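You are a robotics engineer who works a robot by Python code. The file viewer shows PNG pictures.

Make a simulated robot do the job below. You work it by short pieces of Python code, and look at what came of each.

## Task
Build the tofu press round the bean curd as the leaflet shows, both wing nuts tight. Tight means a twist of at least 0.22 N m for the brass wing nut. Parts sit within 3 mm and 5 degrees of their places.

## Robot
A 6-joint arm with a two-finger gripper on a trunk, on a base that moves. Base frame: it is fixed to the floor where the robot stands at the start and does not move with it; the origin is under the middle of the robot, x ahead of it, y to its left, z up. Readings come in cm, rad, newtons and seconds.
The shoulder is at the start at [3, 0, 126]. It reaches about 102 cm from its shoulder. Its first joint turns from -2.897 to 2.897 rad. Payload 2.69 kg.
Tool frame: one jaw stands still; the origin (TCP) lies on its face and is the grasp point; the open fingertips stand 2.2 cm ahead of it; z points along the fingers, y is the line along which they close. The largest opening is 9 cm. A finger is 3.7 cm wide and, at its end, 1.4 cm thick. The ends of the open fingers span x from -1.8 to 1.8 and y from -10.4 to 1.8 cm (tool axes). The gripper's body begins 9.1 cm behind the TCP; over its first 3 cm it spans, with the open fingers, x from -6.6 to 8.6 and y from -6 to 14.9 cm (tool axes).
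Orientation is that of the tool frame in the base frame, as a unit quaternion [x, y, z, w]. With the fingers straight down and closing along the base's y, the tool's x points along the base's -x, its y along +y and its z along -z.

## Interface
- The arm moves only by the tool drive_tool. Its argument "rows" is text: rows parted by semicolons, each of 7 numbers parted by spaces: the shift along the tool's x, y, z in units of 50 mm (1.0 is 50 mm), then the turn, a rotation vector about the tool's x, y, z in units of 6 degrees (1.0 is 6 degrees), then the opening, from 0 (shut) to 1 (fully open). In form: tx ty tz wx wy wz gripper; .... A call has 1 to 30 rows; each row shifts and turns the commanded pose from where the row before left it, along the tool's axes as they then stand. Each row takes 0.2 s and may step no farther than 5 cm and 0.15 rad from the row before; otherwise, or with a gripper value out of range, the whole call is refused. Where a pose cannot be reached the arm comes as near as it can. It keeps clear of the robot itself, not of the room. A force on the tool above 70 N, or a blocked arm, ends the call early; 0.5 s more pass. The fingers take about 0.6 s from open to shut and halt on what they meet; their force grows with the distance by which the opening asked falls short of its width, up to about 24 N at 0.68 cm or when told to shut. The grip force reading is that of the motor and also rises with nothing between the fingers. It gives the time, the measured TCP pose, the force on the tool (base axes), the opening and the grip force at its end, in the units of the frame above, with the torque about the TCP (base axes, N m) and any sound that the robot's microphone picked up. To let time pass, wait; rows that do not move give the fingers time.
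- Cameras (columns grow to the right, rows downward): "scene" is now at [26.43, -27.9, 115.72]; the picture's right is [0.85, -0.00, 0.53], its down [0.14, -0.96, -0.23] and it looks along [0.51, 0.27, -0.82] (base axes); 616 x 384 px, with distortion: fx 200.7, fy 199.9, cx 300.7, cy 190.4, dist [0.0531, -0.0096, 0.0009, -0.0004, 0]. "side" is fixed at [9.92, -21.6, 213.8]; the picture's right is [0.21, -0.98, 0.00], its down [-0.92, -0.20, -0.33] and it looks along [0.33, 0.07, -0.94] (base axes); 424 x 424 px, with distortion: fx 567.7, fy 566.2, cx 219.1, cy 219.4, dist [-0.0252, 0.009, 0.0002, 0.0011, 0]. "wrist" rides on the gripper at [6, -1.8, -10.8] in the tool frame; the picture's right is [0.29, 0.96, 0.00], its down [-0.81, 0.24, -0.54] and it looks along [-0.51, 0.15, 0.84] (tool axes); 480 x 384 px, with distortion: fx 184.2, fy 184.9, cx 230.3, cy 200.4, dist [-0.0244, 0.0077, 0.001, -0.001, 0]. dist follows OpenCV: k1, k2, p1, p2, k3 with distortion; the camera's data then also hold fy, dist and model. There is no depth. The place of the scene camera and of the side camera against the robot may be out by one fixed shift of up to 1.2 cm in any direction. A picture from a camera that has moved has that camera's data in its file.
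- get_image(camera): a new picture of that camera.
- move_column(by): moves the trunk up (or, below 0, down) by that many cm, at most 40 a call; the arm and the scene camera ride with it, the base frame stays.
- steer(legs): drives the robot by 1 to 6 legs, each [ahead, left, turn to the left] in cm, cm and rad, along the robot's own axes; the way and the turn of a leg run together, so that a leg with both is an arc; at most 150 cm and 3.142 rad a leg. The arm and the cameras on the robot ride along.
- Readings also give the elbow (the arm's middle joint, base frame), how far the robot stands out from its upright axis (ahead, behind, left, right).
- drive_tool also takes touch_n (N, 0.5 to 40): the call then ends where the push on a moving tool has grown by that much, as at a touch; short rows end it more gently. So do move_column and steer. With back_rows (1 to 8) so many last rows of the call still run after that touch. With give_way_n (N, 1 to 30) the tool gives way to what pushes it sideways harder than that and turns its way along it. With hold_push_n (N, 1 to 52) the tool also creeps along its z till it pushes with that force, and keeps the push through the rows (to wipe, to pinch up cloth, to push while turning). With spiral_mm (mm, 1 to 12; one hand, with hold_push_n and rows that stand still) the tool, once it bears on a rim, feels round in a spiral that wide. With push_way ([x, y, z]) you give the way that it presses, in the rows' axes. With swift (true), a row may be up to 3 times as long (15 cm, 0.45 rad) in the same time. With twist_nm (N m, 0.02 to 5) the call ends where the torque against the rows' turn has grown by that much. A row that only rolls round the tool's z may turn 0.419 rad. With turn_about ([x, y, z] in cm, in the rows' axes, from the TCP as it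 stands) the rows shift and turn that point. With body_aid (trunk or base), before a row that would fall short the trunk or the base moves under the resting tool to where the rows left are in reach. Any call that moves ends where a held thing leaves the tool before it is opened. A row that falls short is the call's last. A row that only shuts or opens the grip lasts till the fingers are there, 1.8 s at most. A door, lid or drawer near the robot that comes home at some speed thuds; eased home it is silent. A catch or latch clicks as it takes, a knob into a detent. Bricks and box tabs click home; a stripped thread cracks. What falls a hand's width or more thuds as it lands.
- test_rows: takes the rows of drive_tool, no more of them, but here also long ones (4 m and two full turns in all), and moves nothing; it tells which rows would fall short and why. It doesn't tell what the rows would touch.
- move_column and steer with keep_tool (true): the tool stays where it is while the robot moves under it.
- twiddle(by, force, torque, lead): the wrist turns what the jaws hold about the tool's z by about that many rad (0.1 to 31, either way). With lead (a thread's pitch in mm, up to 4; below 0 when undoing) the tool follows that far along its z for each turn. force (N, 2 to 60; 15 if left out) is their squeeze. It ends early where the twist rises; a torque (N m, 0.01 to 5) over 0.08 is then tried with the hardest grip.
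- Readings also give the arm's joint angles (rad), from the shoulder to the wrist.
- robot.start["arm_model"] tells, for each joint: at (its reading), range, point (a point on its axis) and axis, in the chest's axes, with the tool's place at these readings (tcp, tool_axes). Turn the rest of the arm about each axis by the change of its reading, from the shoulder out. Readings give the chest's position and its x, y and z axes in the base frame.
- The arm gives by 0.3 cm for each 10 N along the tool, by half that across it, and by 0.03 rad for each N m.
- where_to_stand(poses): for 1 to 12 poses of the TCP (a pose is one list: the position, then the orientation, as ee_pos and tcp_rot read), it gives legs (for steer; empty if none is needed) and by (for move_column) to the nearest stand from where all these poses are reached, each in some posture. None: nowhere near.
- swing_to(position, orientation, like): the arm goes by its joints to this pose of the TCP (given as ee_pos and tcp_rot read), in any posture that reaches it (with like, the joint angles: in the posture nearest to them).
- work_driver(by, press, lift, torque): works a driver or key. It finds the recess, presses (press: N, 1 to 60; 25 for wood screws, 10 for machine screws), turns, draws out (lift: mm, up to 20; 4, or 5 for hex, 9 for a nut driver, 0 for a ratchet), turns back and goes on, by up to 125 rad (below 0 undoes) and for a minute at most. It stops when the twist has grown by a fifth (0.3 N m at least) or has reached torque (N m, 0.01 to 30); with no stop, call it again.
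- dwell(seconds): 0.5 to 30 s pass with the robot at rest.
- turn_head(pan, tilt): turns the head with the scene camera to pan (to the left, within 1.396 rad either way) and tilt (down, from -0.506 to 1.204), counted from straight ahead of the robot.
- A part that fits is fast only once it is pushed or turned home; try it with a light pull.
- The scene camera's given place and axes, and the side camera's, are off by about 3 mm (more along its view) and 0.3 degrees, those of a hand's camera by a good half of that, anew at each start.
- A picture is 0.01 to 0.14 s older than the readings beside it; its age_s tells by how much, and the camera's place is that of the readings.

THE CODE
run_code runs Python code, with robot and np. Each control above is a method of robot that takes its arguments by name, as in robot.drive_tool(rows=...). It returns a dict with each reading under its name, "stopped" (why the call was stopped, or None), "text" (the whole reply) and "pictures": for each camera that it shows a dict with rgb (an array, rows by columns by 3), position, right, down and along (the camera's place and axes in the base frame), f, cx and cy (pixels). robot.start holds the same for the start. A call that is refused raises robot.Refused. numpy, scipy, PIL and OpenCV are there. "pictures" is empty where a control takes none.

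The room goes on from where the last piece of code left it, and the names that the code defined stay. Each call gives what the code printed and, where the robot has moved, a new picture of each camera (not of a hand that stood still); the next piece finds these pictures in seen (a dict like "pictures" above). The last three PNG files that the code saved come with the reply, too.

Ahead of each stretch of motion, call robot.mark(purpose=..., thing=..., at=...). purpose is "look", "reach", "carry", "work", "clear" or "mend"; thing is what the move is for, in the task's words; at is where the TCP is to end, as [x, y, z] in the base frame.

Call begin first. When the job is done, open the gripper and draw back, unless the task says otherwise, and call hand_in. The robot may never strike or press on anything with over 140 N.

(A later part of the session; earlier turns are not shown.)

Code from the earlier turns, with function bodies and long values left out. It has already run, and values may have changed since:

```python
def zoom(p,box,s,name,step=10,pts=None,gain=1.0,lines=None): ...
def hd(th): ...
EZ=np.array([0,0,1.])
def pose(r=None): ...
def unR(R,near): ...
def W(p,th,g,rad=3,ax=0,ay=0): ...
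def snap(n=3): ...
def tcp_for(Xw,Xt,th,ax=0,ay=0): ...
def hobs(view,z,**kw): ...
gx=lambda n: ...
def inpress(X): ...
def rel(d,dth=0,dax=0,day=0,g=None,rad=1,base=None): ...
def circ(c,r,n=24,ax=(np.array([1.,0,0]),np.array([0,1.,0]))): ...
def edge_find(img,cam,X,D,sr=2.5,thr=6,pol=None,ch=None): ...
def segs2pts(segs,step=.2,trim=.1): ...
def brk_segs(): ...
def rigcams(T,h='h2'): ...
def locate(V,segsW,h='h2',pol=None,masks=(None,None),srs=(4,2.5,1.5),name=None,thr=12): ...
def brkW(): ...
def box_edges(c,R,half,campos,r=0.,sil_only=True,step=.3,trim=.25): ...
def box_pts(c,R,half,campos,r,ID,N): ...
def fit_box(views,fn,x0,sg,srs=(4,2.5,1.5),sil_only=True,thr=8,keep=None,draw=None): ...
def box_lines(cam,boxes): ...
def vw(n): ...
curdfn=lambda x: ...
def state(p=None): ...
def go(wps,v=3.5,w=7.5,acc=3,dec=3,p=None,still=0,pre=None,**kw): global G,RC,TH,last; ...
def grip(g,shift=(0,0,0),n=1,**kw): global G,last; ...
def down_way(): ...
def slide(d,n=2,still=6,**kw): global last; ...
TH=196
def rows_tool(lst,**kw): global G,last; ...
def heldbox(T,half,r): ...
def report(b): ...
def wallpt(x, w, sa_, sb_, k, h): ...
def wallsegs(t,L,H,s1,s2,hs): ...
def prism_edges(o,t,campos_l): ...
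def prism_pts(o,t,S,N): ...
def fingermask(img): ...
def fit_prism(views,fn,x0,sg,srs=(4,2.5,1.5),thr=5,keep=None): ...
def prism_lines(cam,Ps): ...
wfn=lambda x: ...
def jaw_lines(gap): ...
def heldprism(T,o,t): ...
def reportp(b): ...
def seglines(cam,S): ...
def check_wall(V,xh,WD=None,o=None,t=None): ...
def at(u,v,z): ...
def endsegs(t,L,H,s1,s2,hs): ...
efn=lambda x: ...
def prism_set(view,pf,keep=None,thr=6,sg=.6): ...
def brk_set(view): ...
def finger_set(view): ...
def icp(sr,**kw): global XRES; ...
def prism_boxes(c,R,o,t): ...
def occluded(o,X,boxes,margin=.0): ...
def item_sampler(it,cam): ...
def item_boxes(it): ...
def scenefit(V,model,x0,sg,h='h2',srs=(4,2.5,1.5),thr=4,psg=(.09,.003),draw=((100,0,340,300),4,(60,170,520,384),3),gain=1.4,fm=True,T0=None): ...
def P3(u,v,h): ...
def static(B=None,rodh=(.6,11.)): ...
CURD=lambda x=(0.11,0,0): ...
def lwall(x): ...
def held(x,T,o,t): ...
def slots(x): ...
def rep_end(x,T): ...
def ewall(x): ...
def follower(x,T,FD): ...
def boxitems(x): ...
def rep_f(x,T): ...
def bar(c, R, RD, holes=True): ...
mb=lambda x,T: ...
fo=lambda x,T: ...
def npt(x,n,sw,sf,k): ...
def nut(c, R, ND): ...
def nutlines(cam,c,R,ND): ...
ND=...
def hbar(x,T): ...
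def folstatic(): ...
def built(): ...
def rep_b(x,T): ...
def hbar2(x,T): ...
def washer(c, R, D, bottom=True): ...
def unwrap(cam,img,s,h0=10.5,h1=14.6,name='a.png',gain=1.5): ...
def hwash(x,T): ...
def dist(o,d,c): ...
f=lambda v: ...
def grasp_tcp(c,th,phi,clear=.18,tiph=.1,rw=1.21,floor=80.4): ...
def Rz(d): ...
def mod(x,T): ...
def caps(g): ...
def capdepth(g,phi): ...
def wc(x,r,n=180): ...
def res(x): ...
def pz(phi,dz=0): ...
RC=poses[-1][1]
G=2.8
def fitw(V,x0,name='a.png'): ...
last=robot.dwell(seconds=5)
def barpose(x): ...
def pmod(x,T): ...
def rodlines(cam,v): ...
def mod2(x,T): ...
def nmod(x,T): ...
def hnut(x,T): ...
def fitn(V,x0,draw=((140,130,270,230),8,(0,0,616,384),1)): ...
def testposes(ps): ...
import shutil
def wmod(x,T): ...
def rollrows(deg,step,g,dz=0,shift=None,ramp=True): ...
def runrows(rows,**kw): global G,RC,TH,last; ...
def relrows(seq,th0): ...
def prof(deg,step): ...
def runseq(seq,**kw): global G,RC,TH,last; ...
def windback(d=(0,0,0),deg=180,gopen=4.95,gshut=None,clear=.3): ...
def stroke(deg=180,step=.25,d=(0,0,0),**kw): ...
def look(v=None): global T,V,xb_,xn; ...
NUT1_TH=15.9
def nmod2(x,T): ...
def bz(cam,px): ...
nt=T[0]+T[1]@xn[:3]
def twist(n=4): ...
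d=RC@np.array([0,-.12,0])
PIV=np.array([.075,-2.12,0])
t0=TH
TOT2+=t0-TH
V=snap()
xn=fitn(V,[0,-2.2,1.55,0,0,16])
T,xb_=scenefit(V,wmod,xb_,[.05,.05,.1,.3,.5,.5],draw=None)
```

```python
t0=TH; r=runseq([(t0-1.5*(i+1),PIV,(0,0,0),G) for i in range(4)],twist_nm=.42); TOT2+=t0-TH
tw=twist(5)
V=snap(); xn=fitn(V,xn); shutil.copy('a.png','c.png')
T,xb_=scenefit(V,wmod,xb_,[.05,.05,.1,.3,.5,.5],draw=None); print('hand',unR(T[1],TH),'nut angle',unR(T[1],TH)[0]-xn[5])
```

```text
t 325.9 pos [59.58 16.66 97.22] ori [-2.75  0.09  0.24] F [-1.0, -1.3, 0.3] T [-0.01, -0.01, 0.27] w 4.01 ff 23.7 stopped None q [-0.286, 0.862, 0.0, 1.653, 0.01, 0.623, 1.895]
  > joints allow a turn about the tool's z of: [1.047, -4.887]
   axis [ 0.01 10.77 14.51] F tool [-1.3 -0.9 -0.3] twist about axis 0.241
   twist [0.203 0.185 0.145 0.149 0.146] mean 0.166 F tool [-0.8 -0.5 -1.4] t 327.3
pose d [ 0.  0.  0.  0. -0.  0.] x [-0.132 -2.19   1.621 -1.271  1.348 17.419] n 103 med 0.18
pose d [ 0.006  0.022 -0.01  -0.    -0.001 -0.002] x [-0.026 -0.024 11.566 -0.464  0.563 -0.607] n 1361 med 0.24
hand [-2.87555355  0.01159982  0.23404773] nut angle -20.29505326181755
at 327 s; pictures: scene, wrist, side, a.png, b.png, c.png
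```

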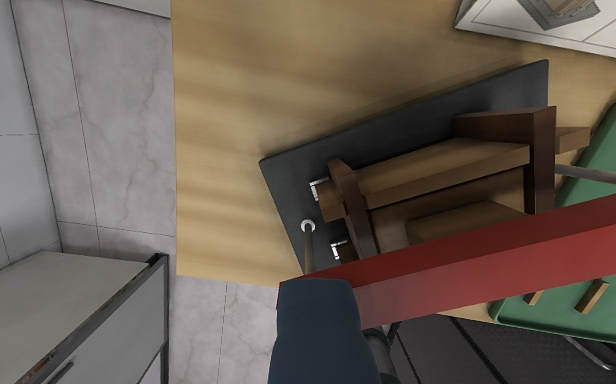

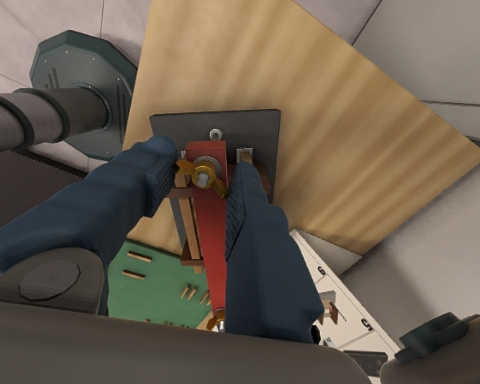

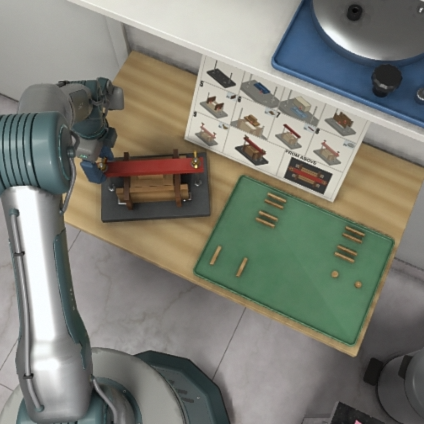

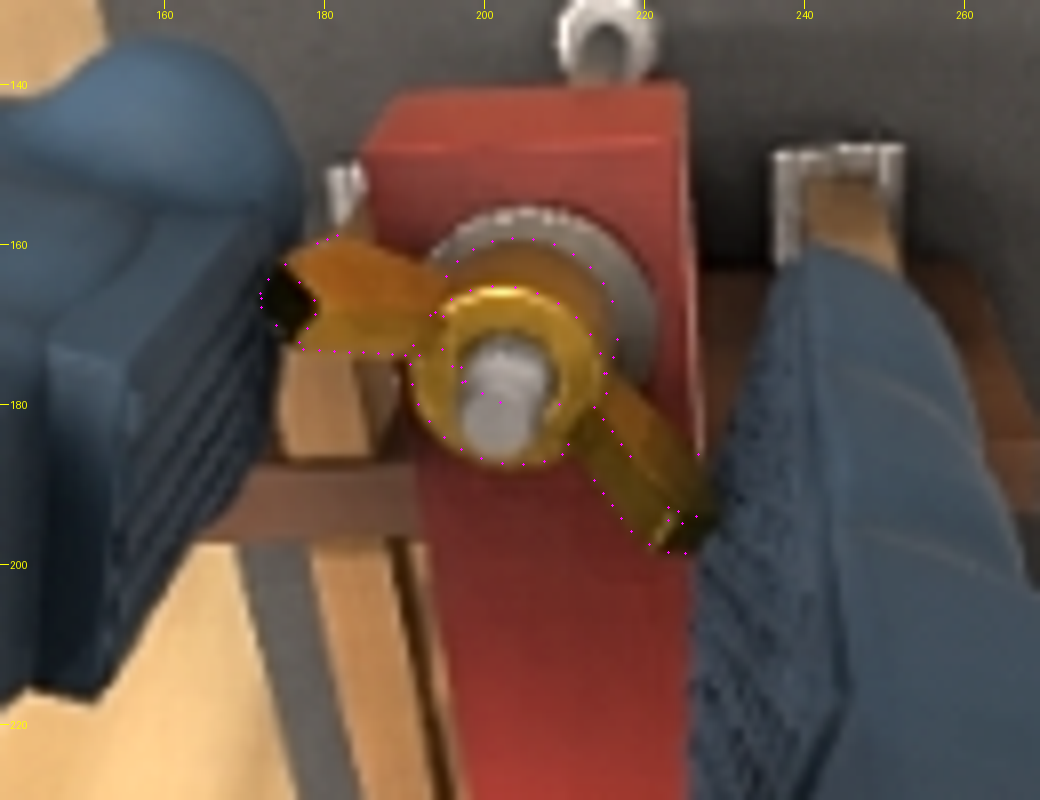

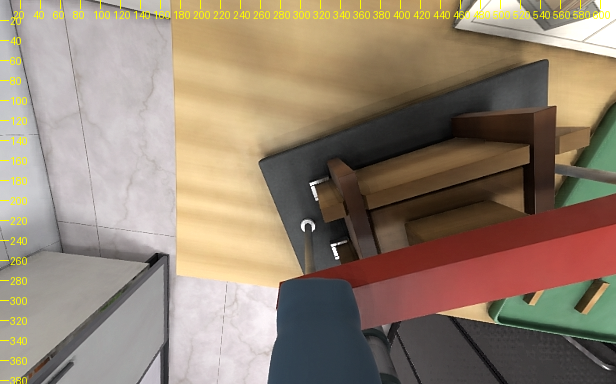

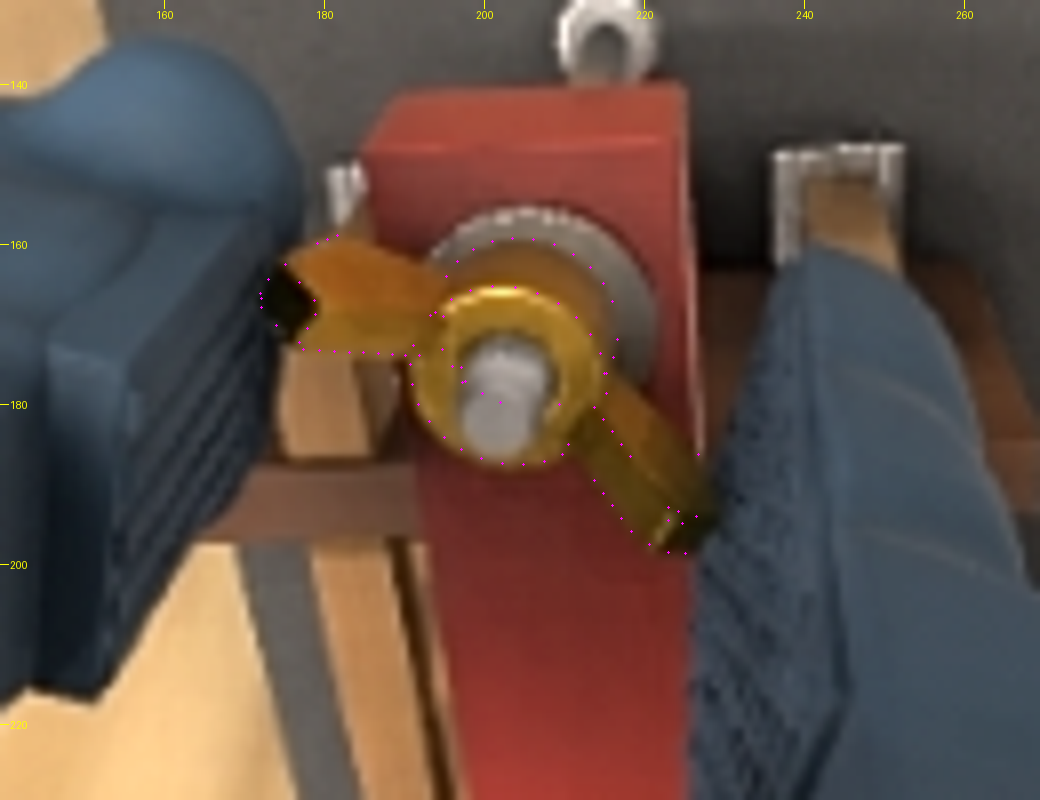

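```python
t0=TH; r=runseq([(t0-2*(i+1),PIV,-EZ*.125*2*(i+1)/360,G) for i in range(9)],twist_nm=.3); TOT2+=t0-TH
tw=twist(2)
V=snap(); xn=fitn(V,xn); shutil.copy('a.png','c.png')
T,xb_=scenefit(V,wmod,xb_,[.05,.05,.1,.3,.5,.5],draw=((130,80,330,330),4,(200,0,616,384),2.5)); print('hand',unR(T[1],TH),'nut angle',unR(T[1],TH)[0]-xn[5],TOT2)
```

```text
t 331.0 pos [59.23 16.05 97.3 ] ori [-20.78   0.19   0.13] F [0.9, -1.3, 2.0] T [-0.03, 0.0, 0.35] w 4.01 ff 23.8 stopped None q [-0.278, 0.857, 0.0, 1.665, 0.007, 0.616, 2.208]
  > joints allow a turn about the tool's z of: [0.698, -5.236]
   axis [-0.16 10.86 14.59] F tool [-0.9  1.3 -2. ] twist about axis 0.332
   twist [0.328 0.239] mean 0.284 F tool [-2.1  1.7 -0.9] t 331.5
pose d [ 0.  0.  0.  0.  0. -0.] x [-0.106 -2.187  1.547 -0.439  0.951 17.37 ] n 107 med 0.16
pose d [ 0.223 -0.029 -0.083 -0.001 -0.001 -0.003] x [-0.018 -0.016 11.569 -0.413  0.506 -0.616] n 1260 med 0.16
hand [-20.94828727   0.11214323   0.10688544] nut angle -38.318013091402804 1184.5158706773643
at 332 s; pictures: scene, wrist, side, c.png, a.png, b.png
```

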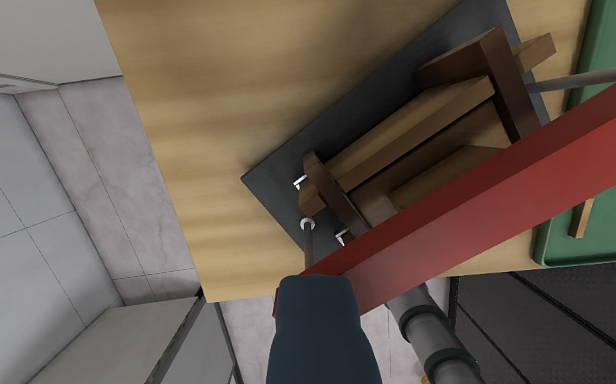

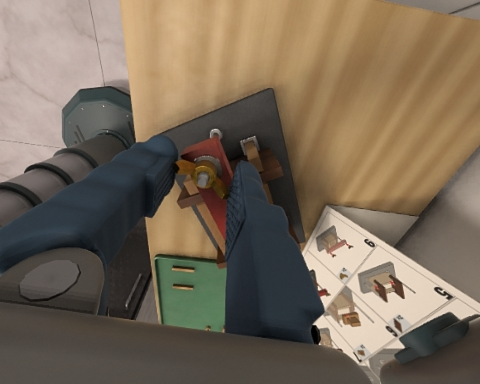

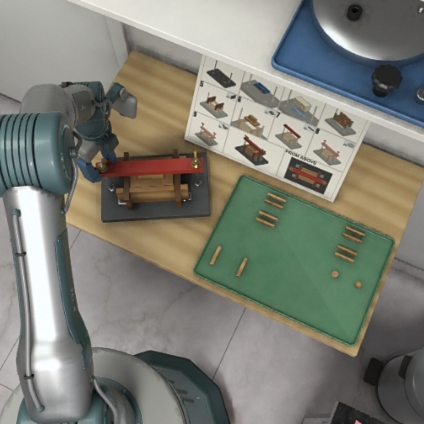

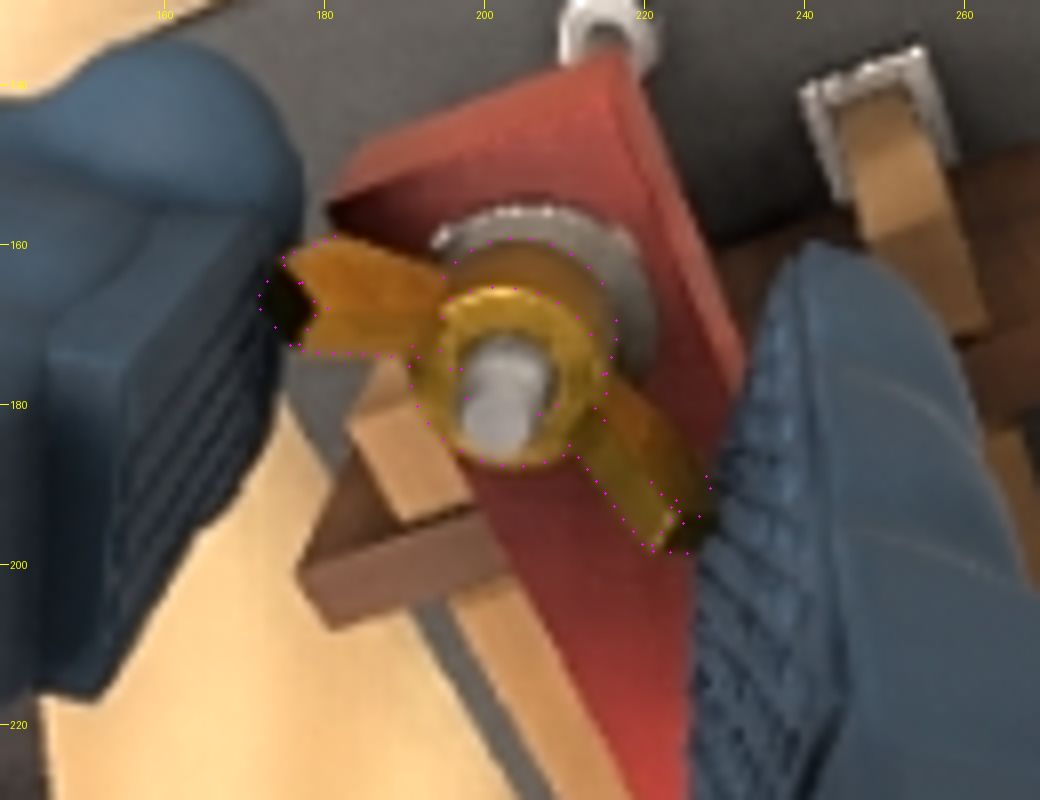

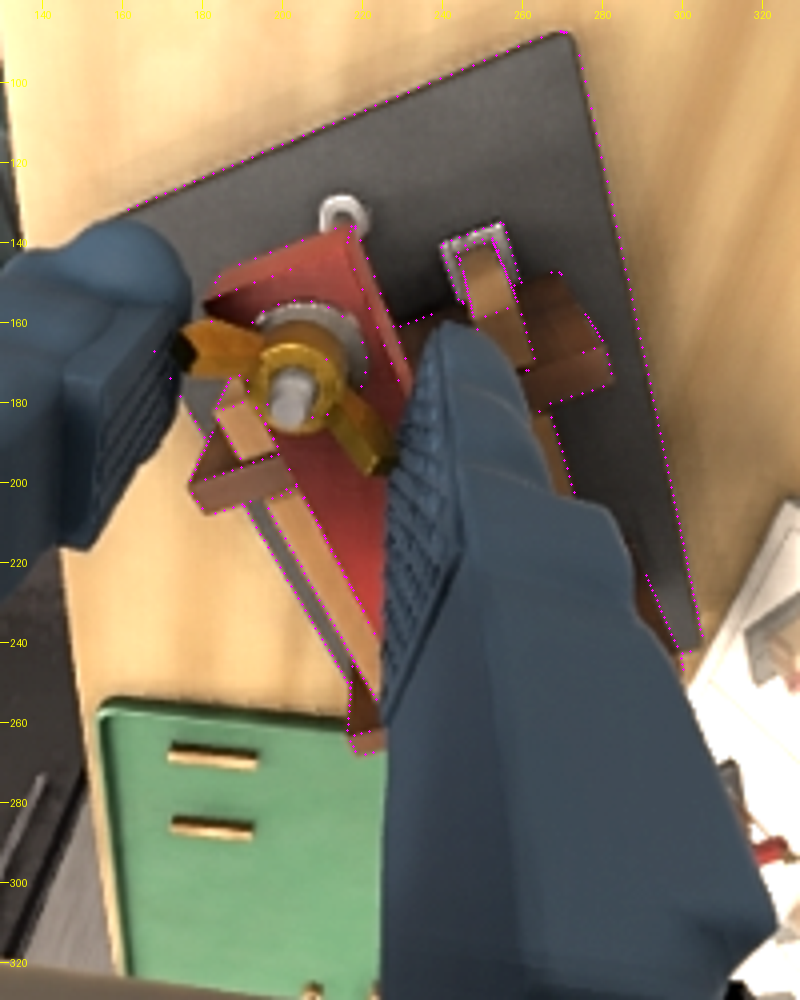

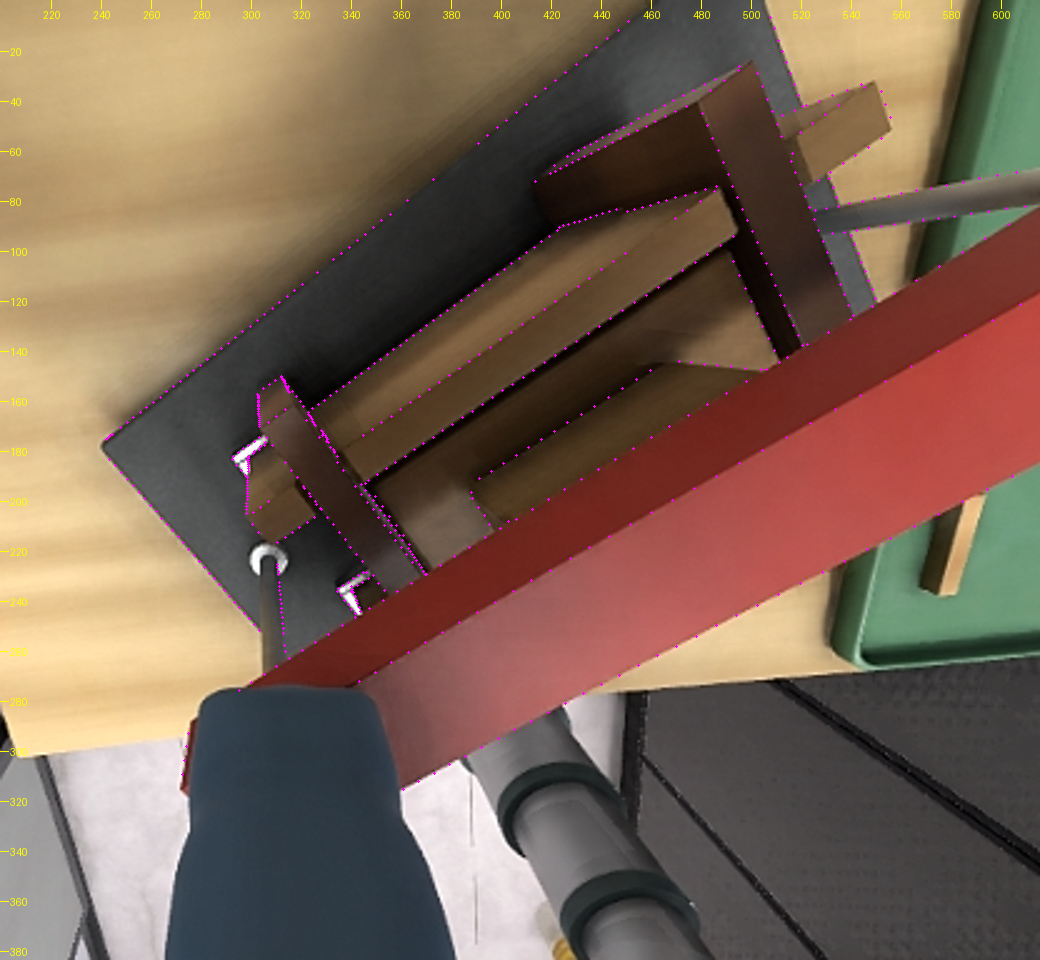

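```python
robot.mark(purpose="clear",thing="second wing nut",at=[float(v) for v in pose()[0]+EZ*3.3])
r=grip(5.0,n=1)
TH1=NUT1_TH+18
N1=P3(0,-10.77,12.9)
pg=tcp_for(N1,[0,-2.42,1.55],TH1)-np.array([.13,-.05,0]); ph_=pg+EZ*2.6
robot.mark(purpose="reach",thing="first wing nut",at=[float(v) for v in pg])
p0=pose()[0]; y_=hd(TH)*.3
r=go([W(p0+y_+EZ*.6,TH,5.0,rad=.25),W(p0+y_+EZ*3.9,TH,5.0,rad=1.0),W(ph_+EZ*1.5,TH1,5.0,rad=1.2),W(ph_,TH1,5.0)],v=3.5,acc=1.5,dec=1.5)
V=snap(); V70=V
T,xb_=scenefit(V,wmod,xb_,[.05,.05,.1,.3,.5,.5],draw=None)
x0=T[1].T@(N1-T[0]); print(x0,unR(T[1],TH))
xn=fitn(V,np.r_[x0,0,0,18],draw=((140,110,270,230),8,(0,0,616,384),1))
print('hub',inpress(T[0]+T[1]@xn[:3]),'nut angle',unR(T[1],TH)[0]-xn[5])
```

```text
t 332.3 pos [59.36 16.1  97.12] ori [-21.44   0.19   0.13] F [2.5, -2.0, -0.8] T [0.0, -0.03, 0.05] w 5.01 ff 0.1 stopped None q [-0.278, 0.857, 0.0, 1.665, 0.005, 0.618, 2.22]
  > mean force: [1.52, -1.44, -0.21]
  > joints allow a turn about the tool's z of: [0.698, -5.236]
10 rows; aim [65.35 -2.45 99.77 33.9   0.    0.    5.  ]
t 335.5 pos [65.39 -2.35 99.9 ] ori [34.31 -0.15  0.21] F [0.6, 0.1, 0.1] T [-0.02, 0.01, 0.03] w 5.01 ff 0.0 stopped None q [0.04, 0.881, 0.0, 1.518, 0.005, 0.74, 0.929]
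  > joints allow a turn about the tool's z of: [2.094, -3.84]
pose d [ 0.19  -0.004 -0.127 -0.002  0.    -0.001] x [-0.007 -0.001 11.578 -0.275  0.242 -0.386] n 1448 med 0.19
[-0.05827892 -2.59162293  4.15360454] [34.26650537 -0.07275775  0.1201867 ]
pose d [ 0.  0.  0.  0.  0. -0.] x [-0.156 -2.62   4.174  0.036 -0.833 17.492] n 132 med 0.2
hub [[  0.00271803 -10.87140325  12.87960711]] nut angle 16.774678638799635
at 336 s; pictures: scene, wrist, side, a.png, b.png
```

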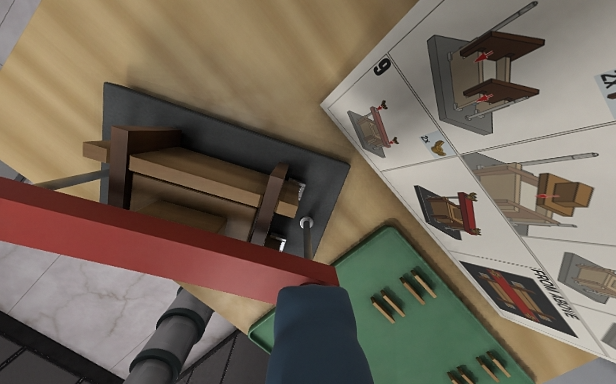

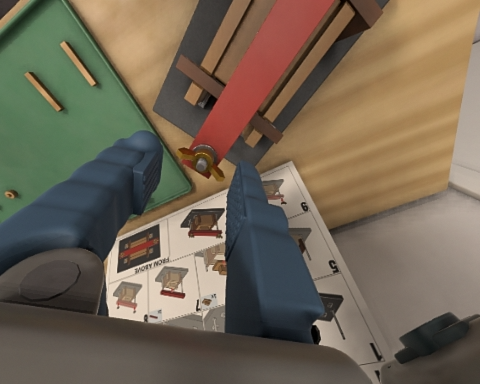

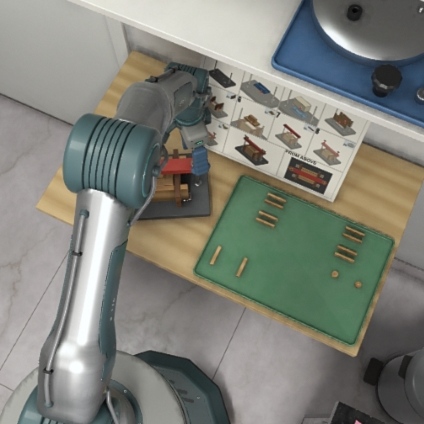

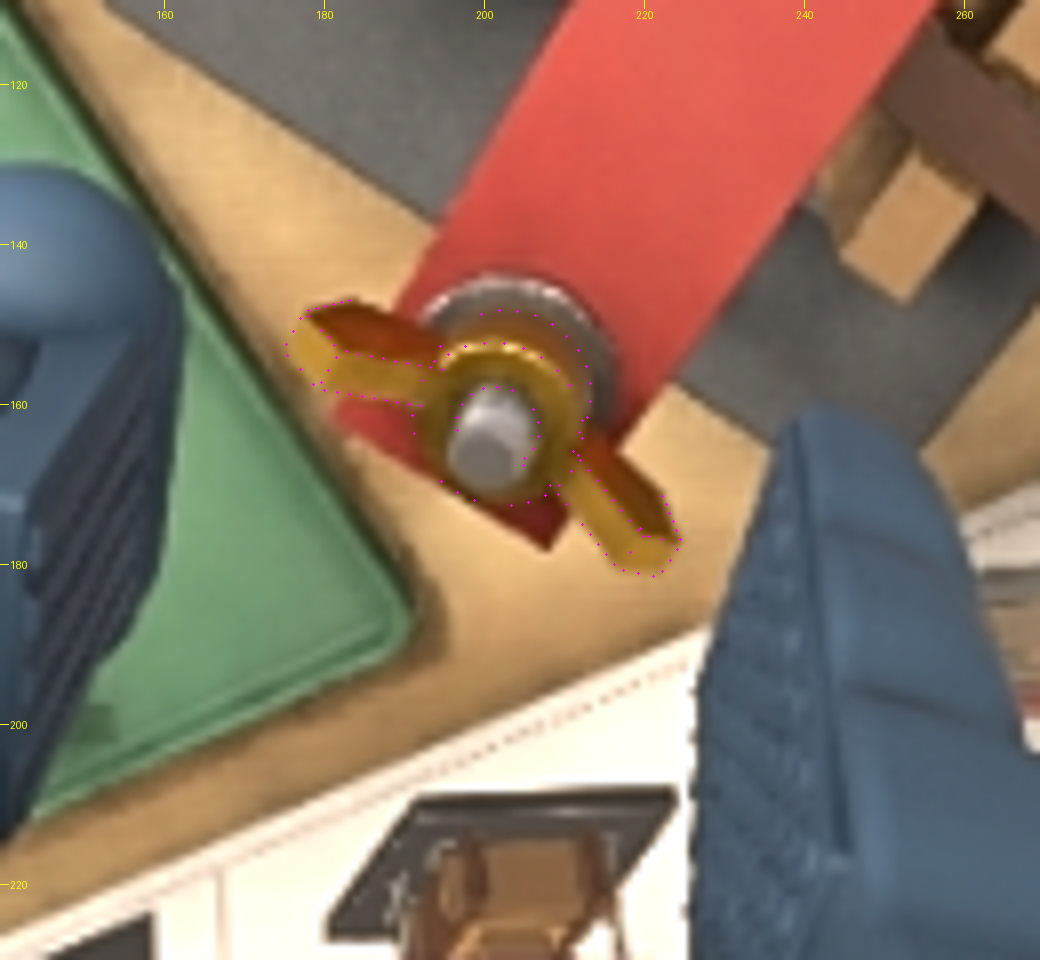

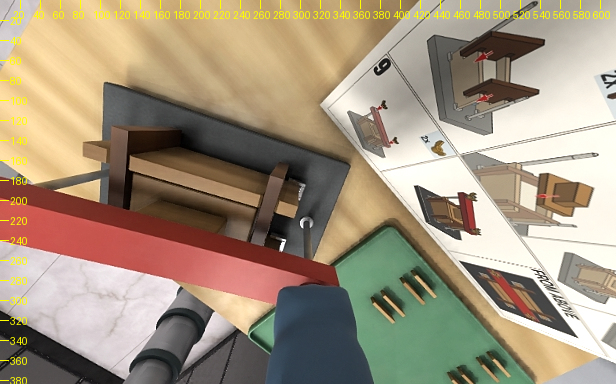

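```python
dl=RC@(xn[:3]-np.array([-.03,-2.42,1.55])); dy=-hd(TH)*.15
r=go([rel(dl+EZ*1.8,rad=.2),rel(dl+EZ*.3,rad=.2),rel(dl+dy)],v=.6,acc=1,dec=1.5,touch_n=3)
V=snap(); V71=V
xn=fitn(V,[-.03,-2.27,1.55,0,0,17.5])
```

```text
6 rows; aim [65.17 -2.65 97.28 33.9   0.    0.    5.  ]
t 337.1 pos [65.11 -2.69 97.09] ori [34.31 -0.15  0.21] F [-0.6, 0.8, 0.1] T [-0.01, -0.02, 0.0] w 5.01 ff 0.0 stopped None q [0.045, 0.922, 0.0, 1.52, 0.005, 0.696, 0.923]
  > joints allow a turn about the tool's z of: [2.094, -3.84]
pose d [ 0.  0.  0.  0.  0. -0.] x [-0.039 -2.267  1.497 -0.352  0.062 17.462] n 120 med 0.18
at 337 s; pictures: scene, wrist, side, a.png, b.png
```

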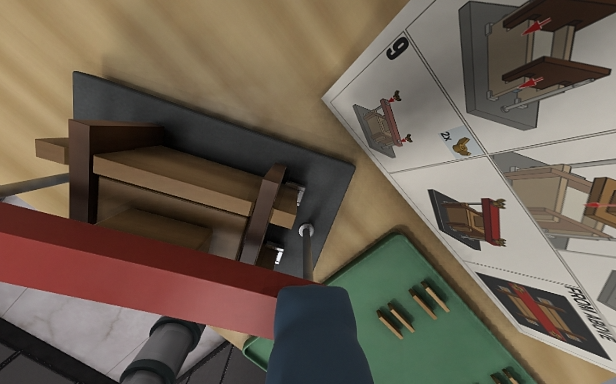

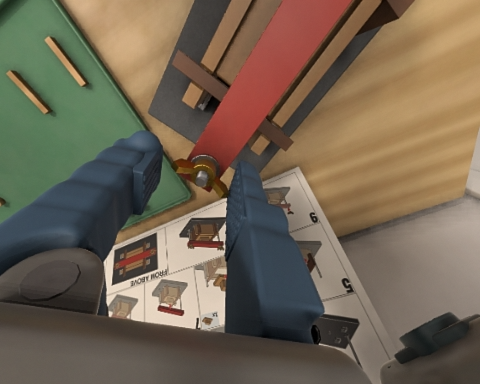

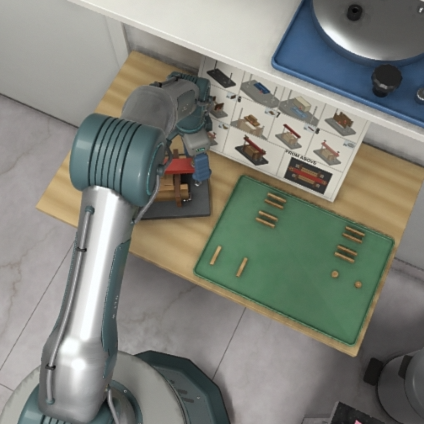

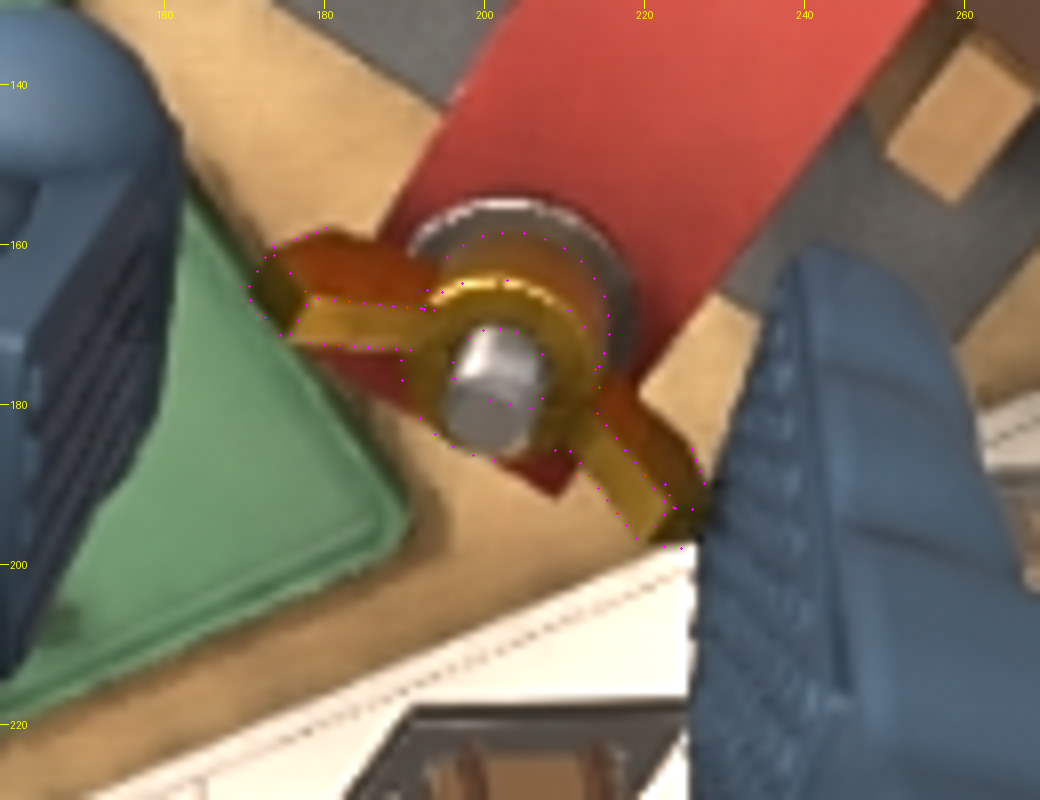

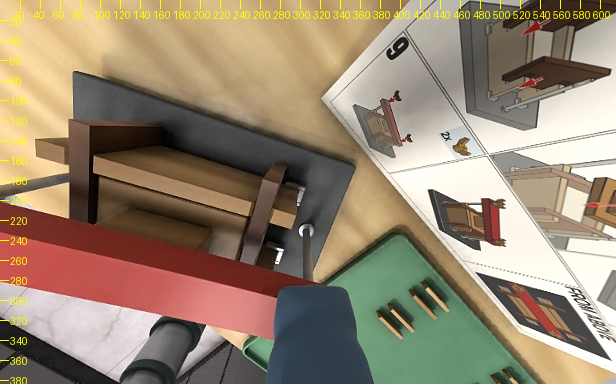

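```python
robot.mark(purpose="work",thing="first wing nut",at=[float(v) for v in pose()[0]])
PIV=np.array([.05,-2.13,0]); d=RC@np.array([0,-.07,0])
r=runseq([(TH,PIV,d,G),(TH,PIV,d,3.3)])
t0=TH; r=runseq([(t0-2*(i+1),PIV,(0,0,0),G) for i in range(5)],twist_nm=.40)
tw=twist(2)
V=snap(); xn=fitn(V,xn); shutil.copy('a.png','c.png')
T,xb_=scenefit(V,wmod,xb_,[.05,.05,.1,.3,.5,.5],draw=None); print('hand',unR(T[1],TH),'nut angle',unR(T[1],TH)[0]-xn[5])
```

```text
t 337.8 pos [65.09 -2.67 97.09] ori [34.31 -0.15  0.21] F [1.9, 0.7, 1.0] T [0.0, -0.05, 0.03] w 4.02 ff 16.9 stopped None q [0.045, 0.92, 0.0, 1.524, 0.005, 0.695, 0.922]
  > joints allow a turn about the tool's z of: [2.094, -3.84]
   axis [ -0.16 -10.7   14.37] F tool [-0.5  2.  -1. ] twist about axis 0.02
t 338.7 pos [65.09 -2.69 97.06] ori [33.44  0.01  0.26] F [1.1, 0.3, 0.5] T [0.01, -0.02, -0.09] w 4.02 ff 23.2 stopped stopped in row 3: the torque grew by the amount asked; the commanded pose is now the measured one q [0.045, 0.922, 0.0, 1.522, 0.005, 0.696, 0.937]
  > joints allow a turn about the tool's z of: [2.094, -3.84]
  > stopped in row 3: the torque grew by the amount asked; the commanded pose is now the measured one
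   axis [ -0.17 -10.69  14.34] F tool [-0.4  1.1 -0.5] twist about axis -0.097
   twist [-0.023 -0.092] mean -0.057 F tool [-0.8  1.  -0.2] t 339.3
pose d [0. 0. 0. 0. 0. 0.] x [-0.063 -2.165  1.471 -0.671  0.139 16.95 ] n 111 med 0.21
pose d [ 0.208 -0.006  0.047  0.    -0.001  0.   ] x [ 0.019 -0.013 11.608 -0.393  0.413 -0.284] n 1365 med 0.2
hand [33.44140902 -0.02706353  0.24593414] nut angle 16.491289419332062
at 339 s; pictures: scene, wrist, side, a.png, b.png, c.png
```

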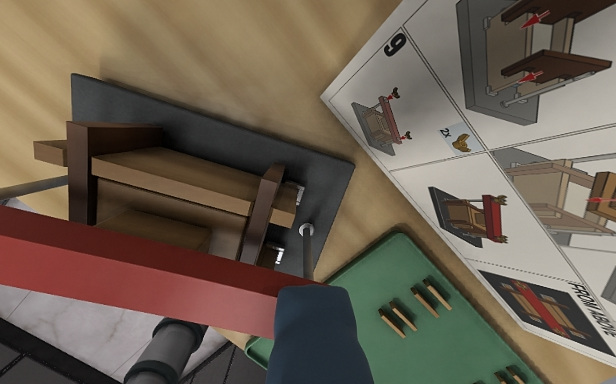

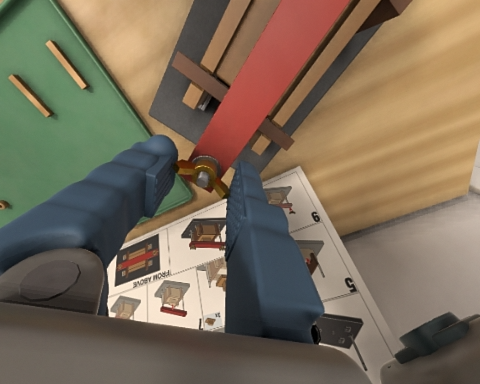

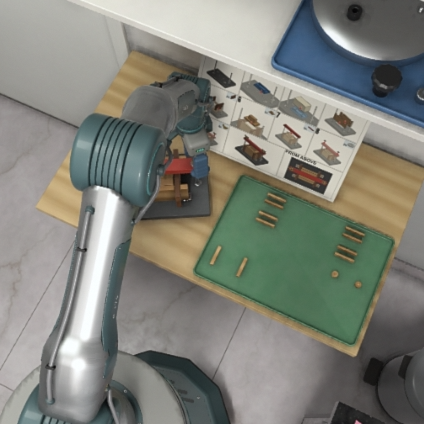

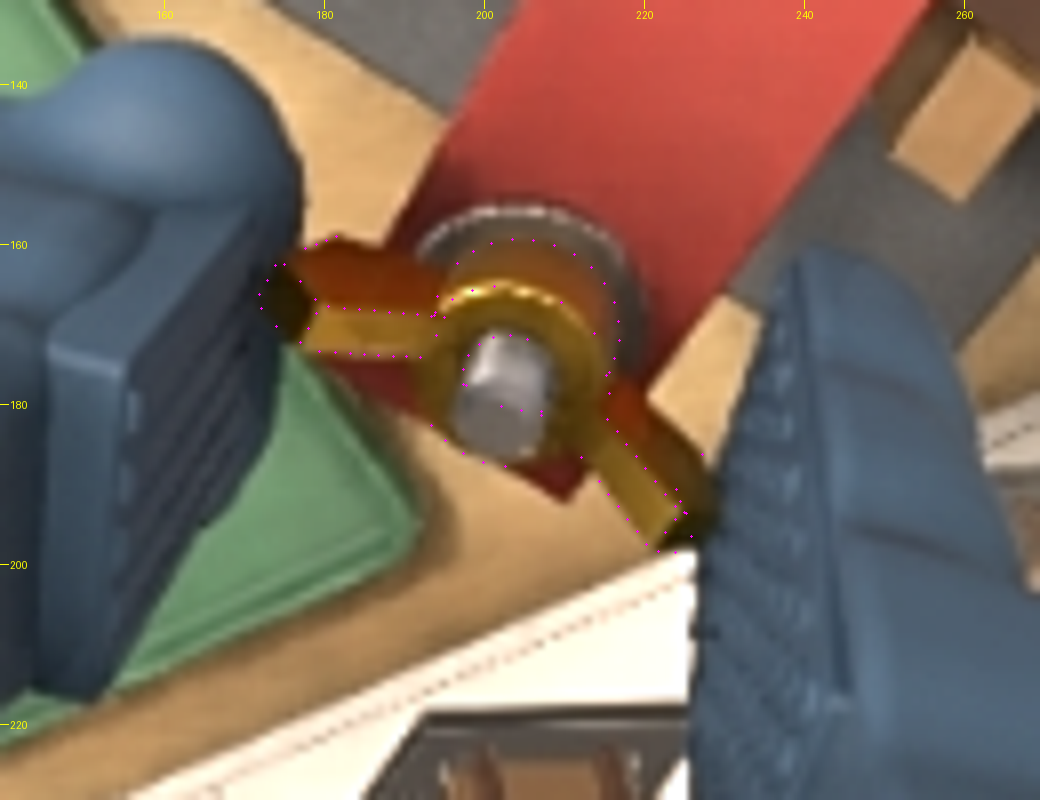

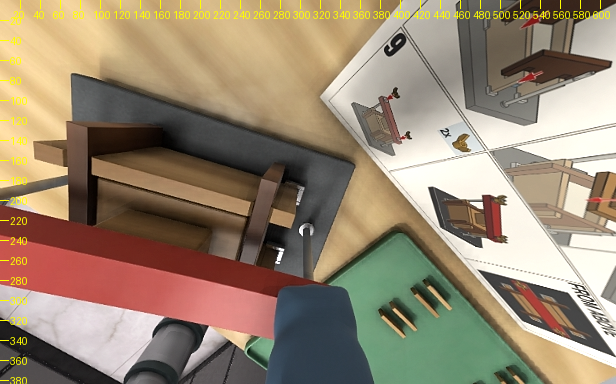

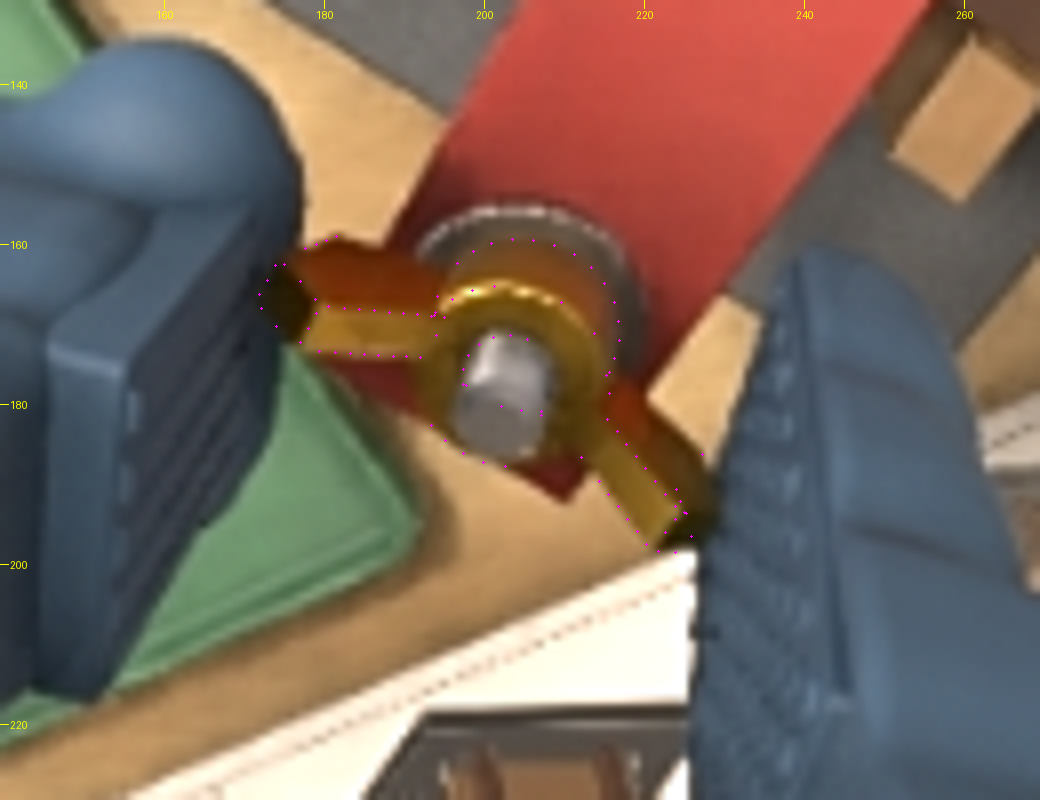

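```python
pe=at(-12,-9,104)
robot.mark(purpose="clear",thing="first wing nut",at=[float(v) for v in pe])
r=grip(5.0,n=1)
p0=pose()[0]; y_=hd(TH)*.3
r=go([W(p0+y_+EZ*.6,TH,5.0,rad=.25),W(p0+y_+EZ*4.6,TH,5.0,rad=1.5),W(pe,TH,9)],v=3,acc=1.5,dec=1.5,still=1)
V=snap(); VF=V
def fmod(x,T):
    its=wmod(x[:6],T)
    its+=nut(P3(x[6],-10.77+x[7],x[8]),Rz(x[9]),ND)+nut(P3(x[10],10.77+x[11],x[12]),Rz(x[13]),ND)
    return its
T,xf=scenefit(V,fmod,np.r_[xb_,0,0,12.9,16.5,0,0,13.03,-38.3],[.05,.05,.1,.3,.5,.5,.1,.1,.15,4,.1,.1,.15,4],draw=((150,0,480,300),3,(0,0,616,384),2))
zoom(V['side'],(80,130,240,240),7,'c.png',gain=1.2)
```

```text
t 340.2 pos [65.23 -2.62 97.22] ori [33.54  0.06  0.36] F [1.1, 0.7, 0.3] T [-0.04, 0.02, 0.02] w 5.04 ff 0.0 stopped None q [0.045, 0.922, 0.0, 1.52, 0.007, 0.698, 0.935]
  > mean force: [1.09, 1.18, -0.53]
  > joints allow a turn about the tool's z of: [2.094, -3.84]
9 rows; aim [ 51.45  -5.5  104.    33.44   0.     0.     9.  ]
t 342.3 pos [ 51.47  -5.73 103.86] ori [33.44  0.1  -0.05] F [0.1, -0.7, 0.2] T [0.01, -0.02, 0.02] w 9.02 ff 0.1 stopped None q [0.117, 0.579, 0.0, 2.014, -0.002, 0.546, 0.871]
  > joints allow a turn about the tool's z of: [2.094, -3.84]
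pose d [ 0.164  0.038 -0.003 -0.001 -0.001  0.   ] x [  0.023   0.01   11.61   -0.276   0.461  -0.387   0.024  -0.016  12.993  16.253   0.     -0.062  12.934 -38.299] n 1754 med 0.21
at 342 s; pictures: scene, wrist, side, a.png, b.png, c.png
```

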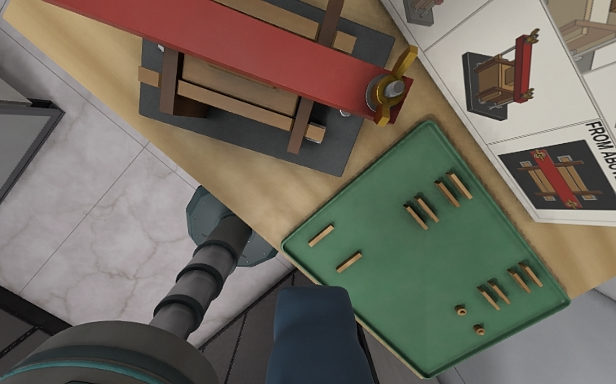

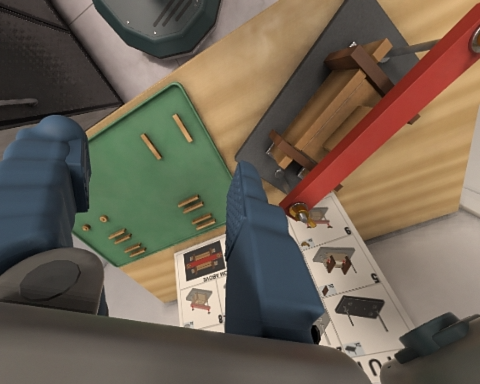

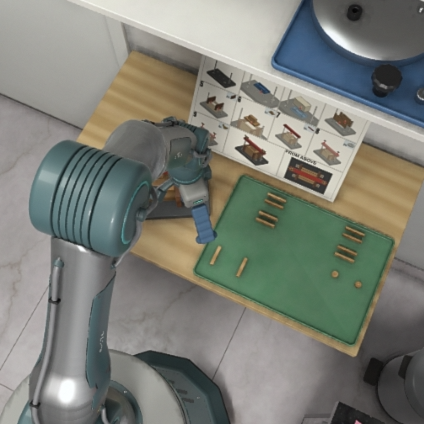

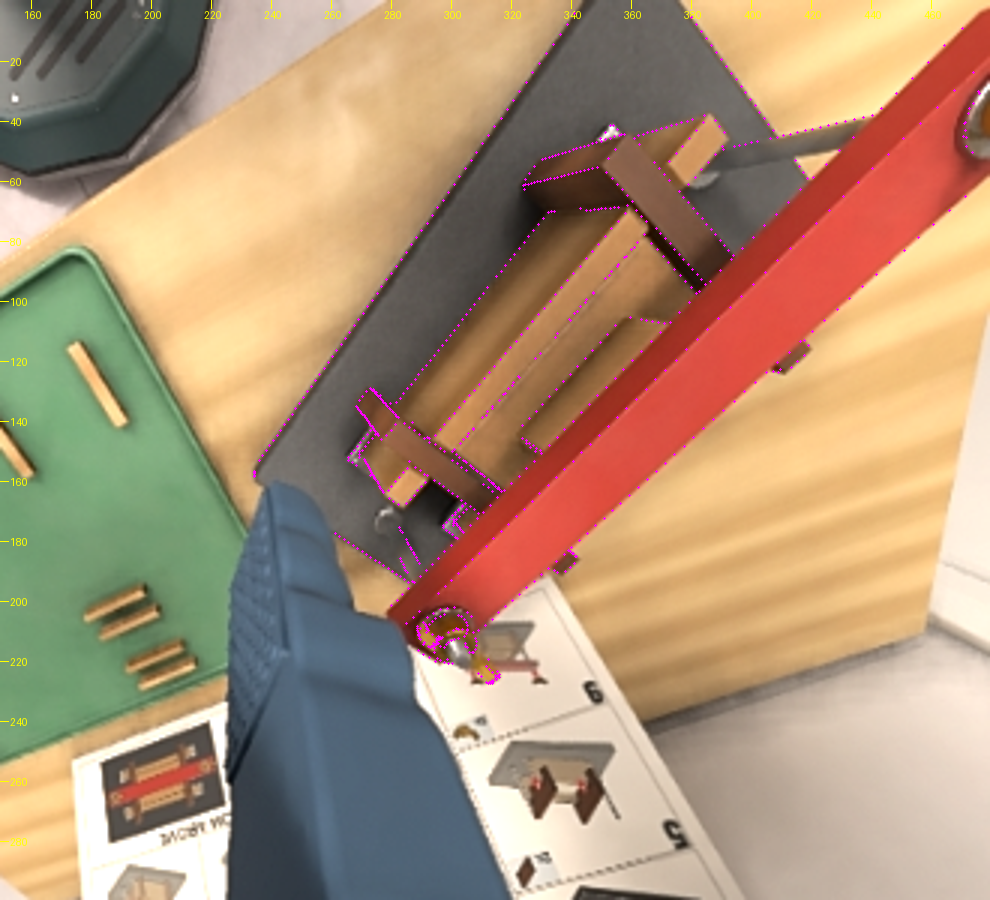

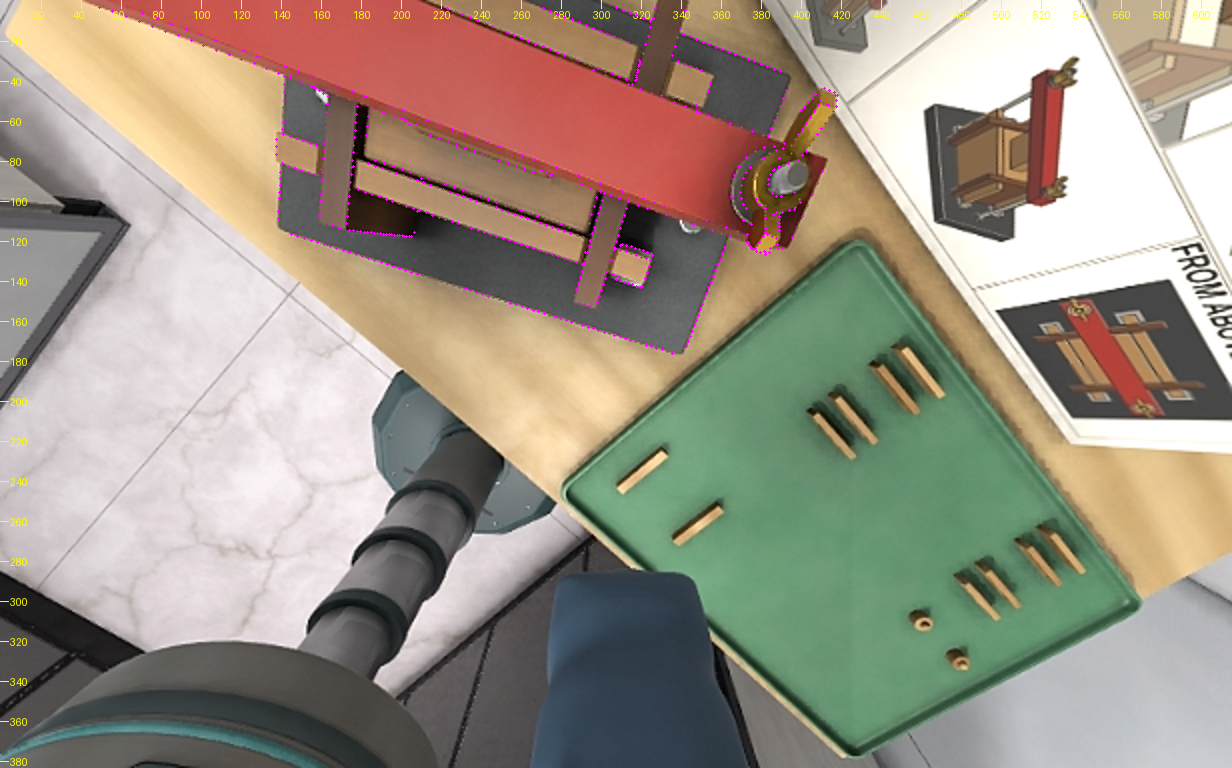

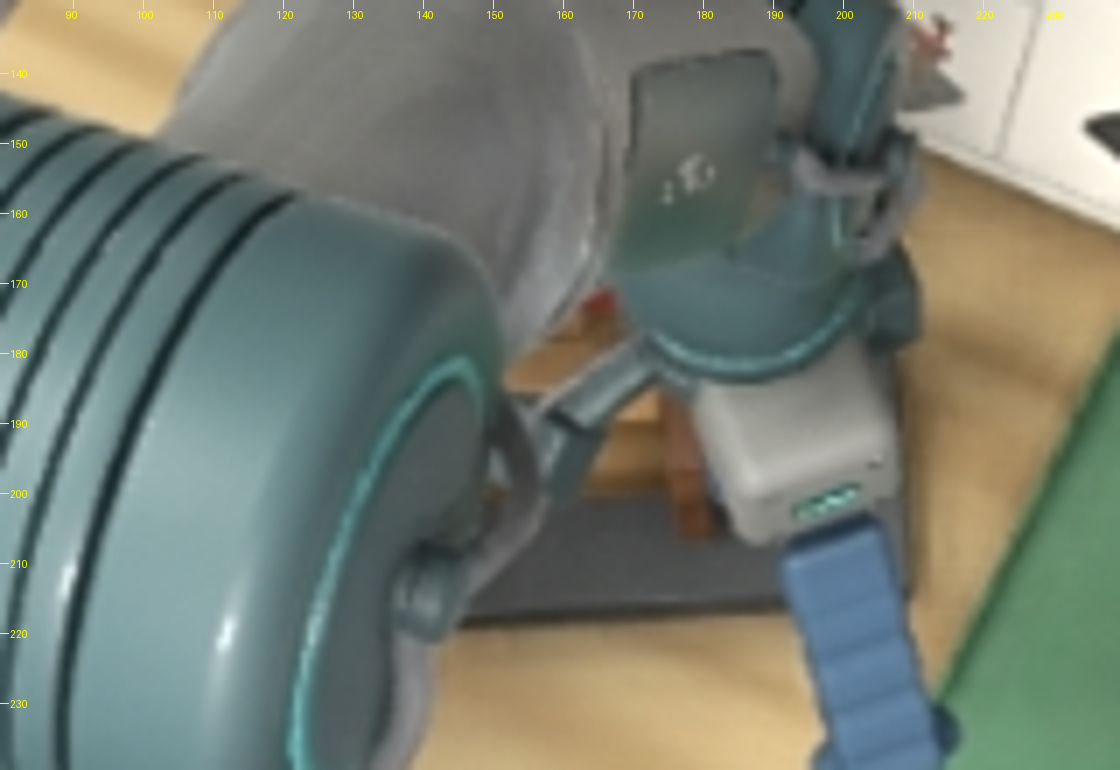

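Request:
hand_in()

```text
Handed in.
```

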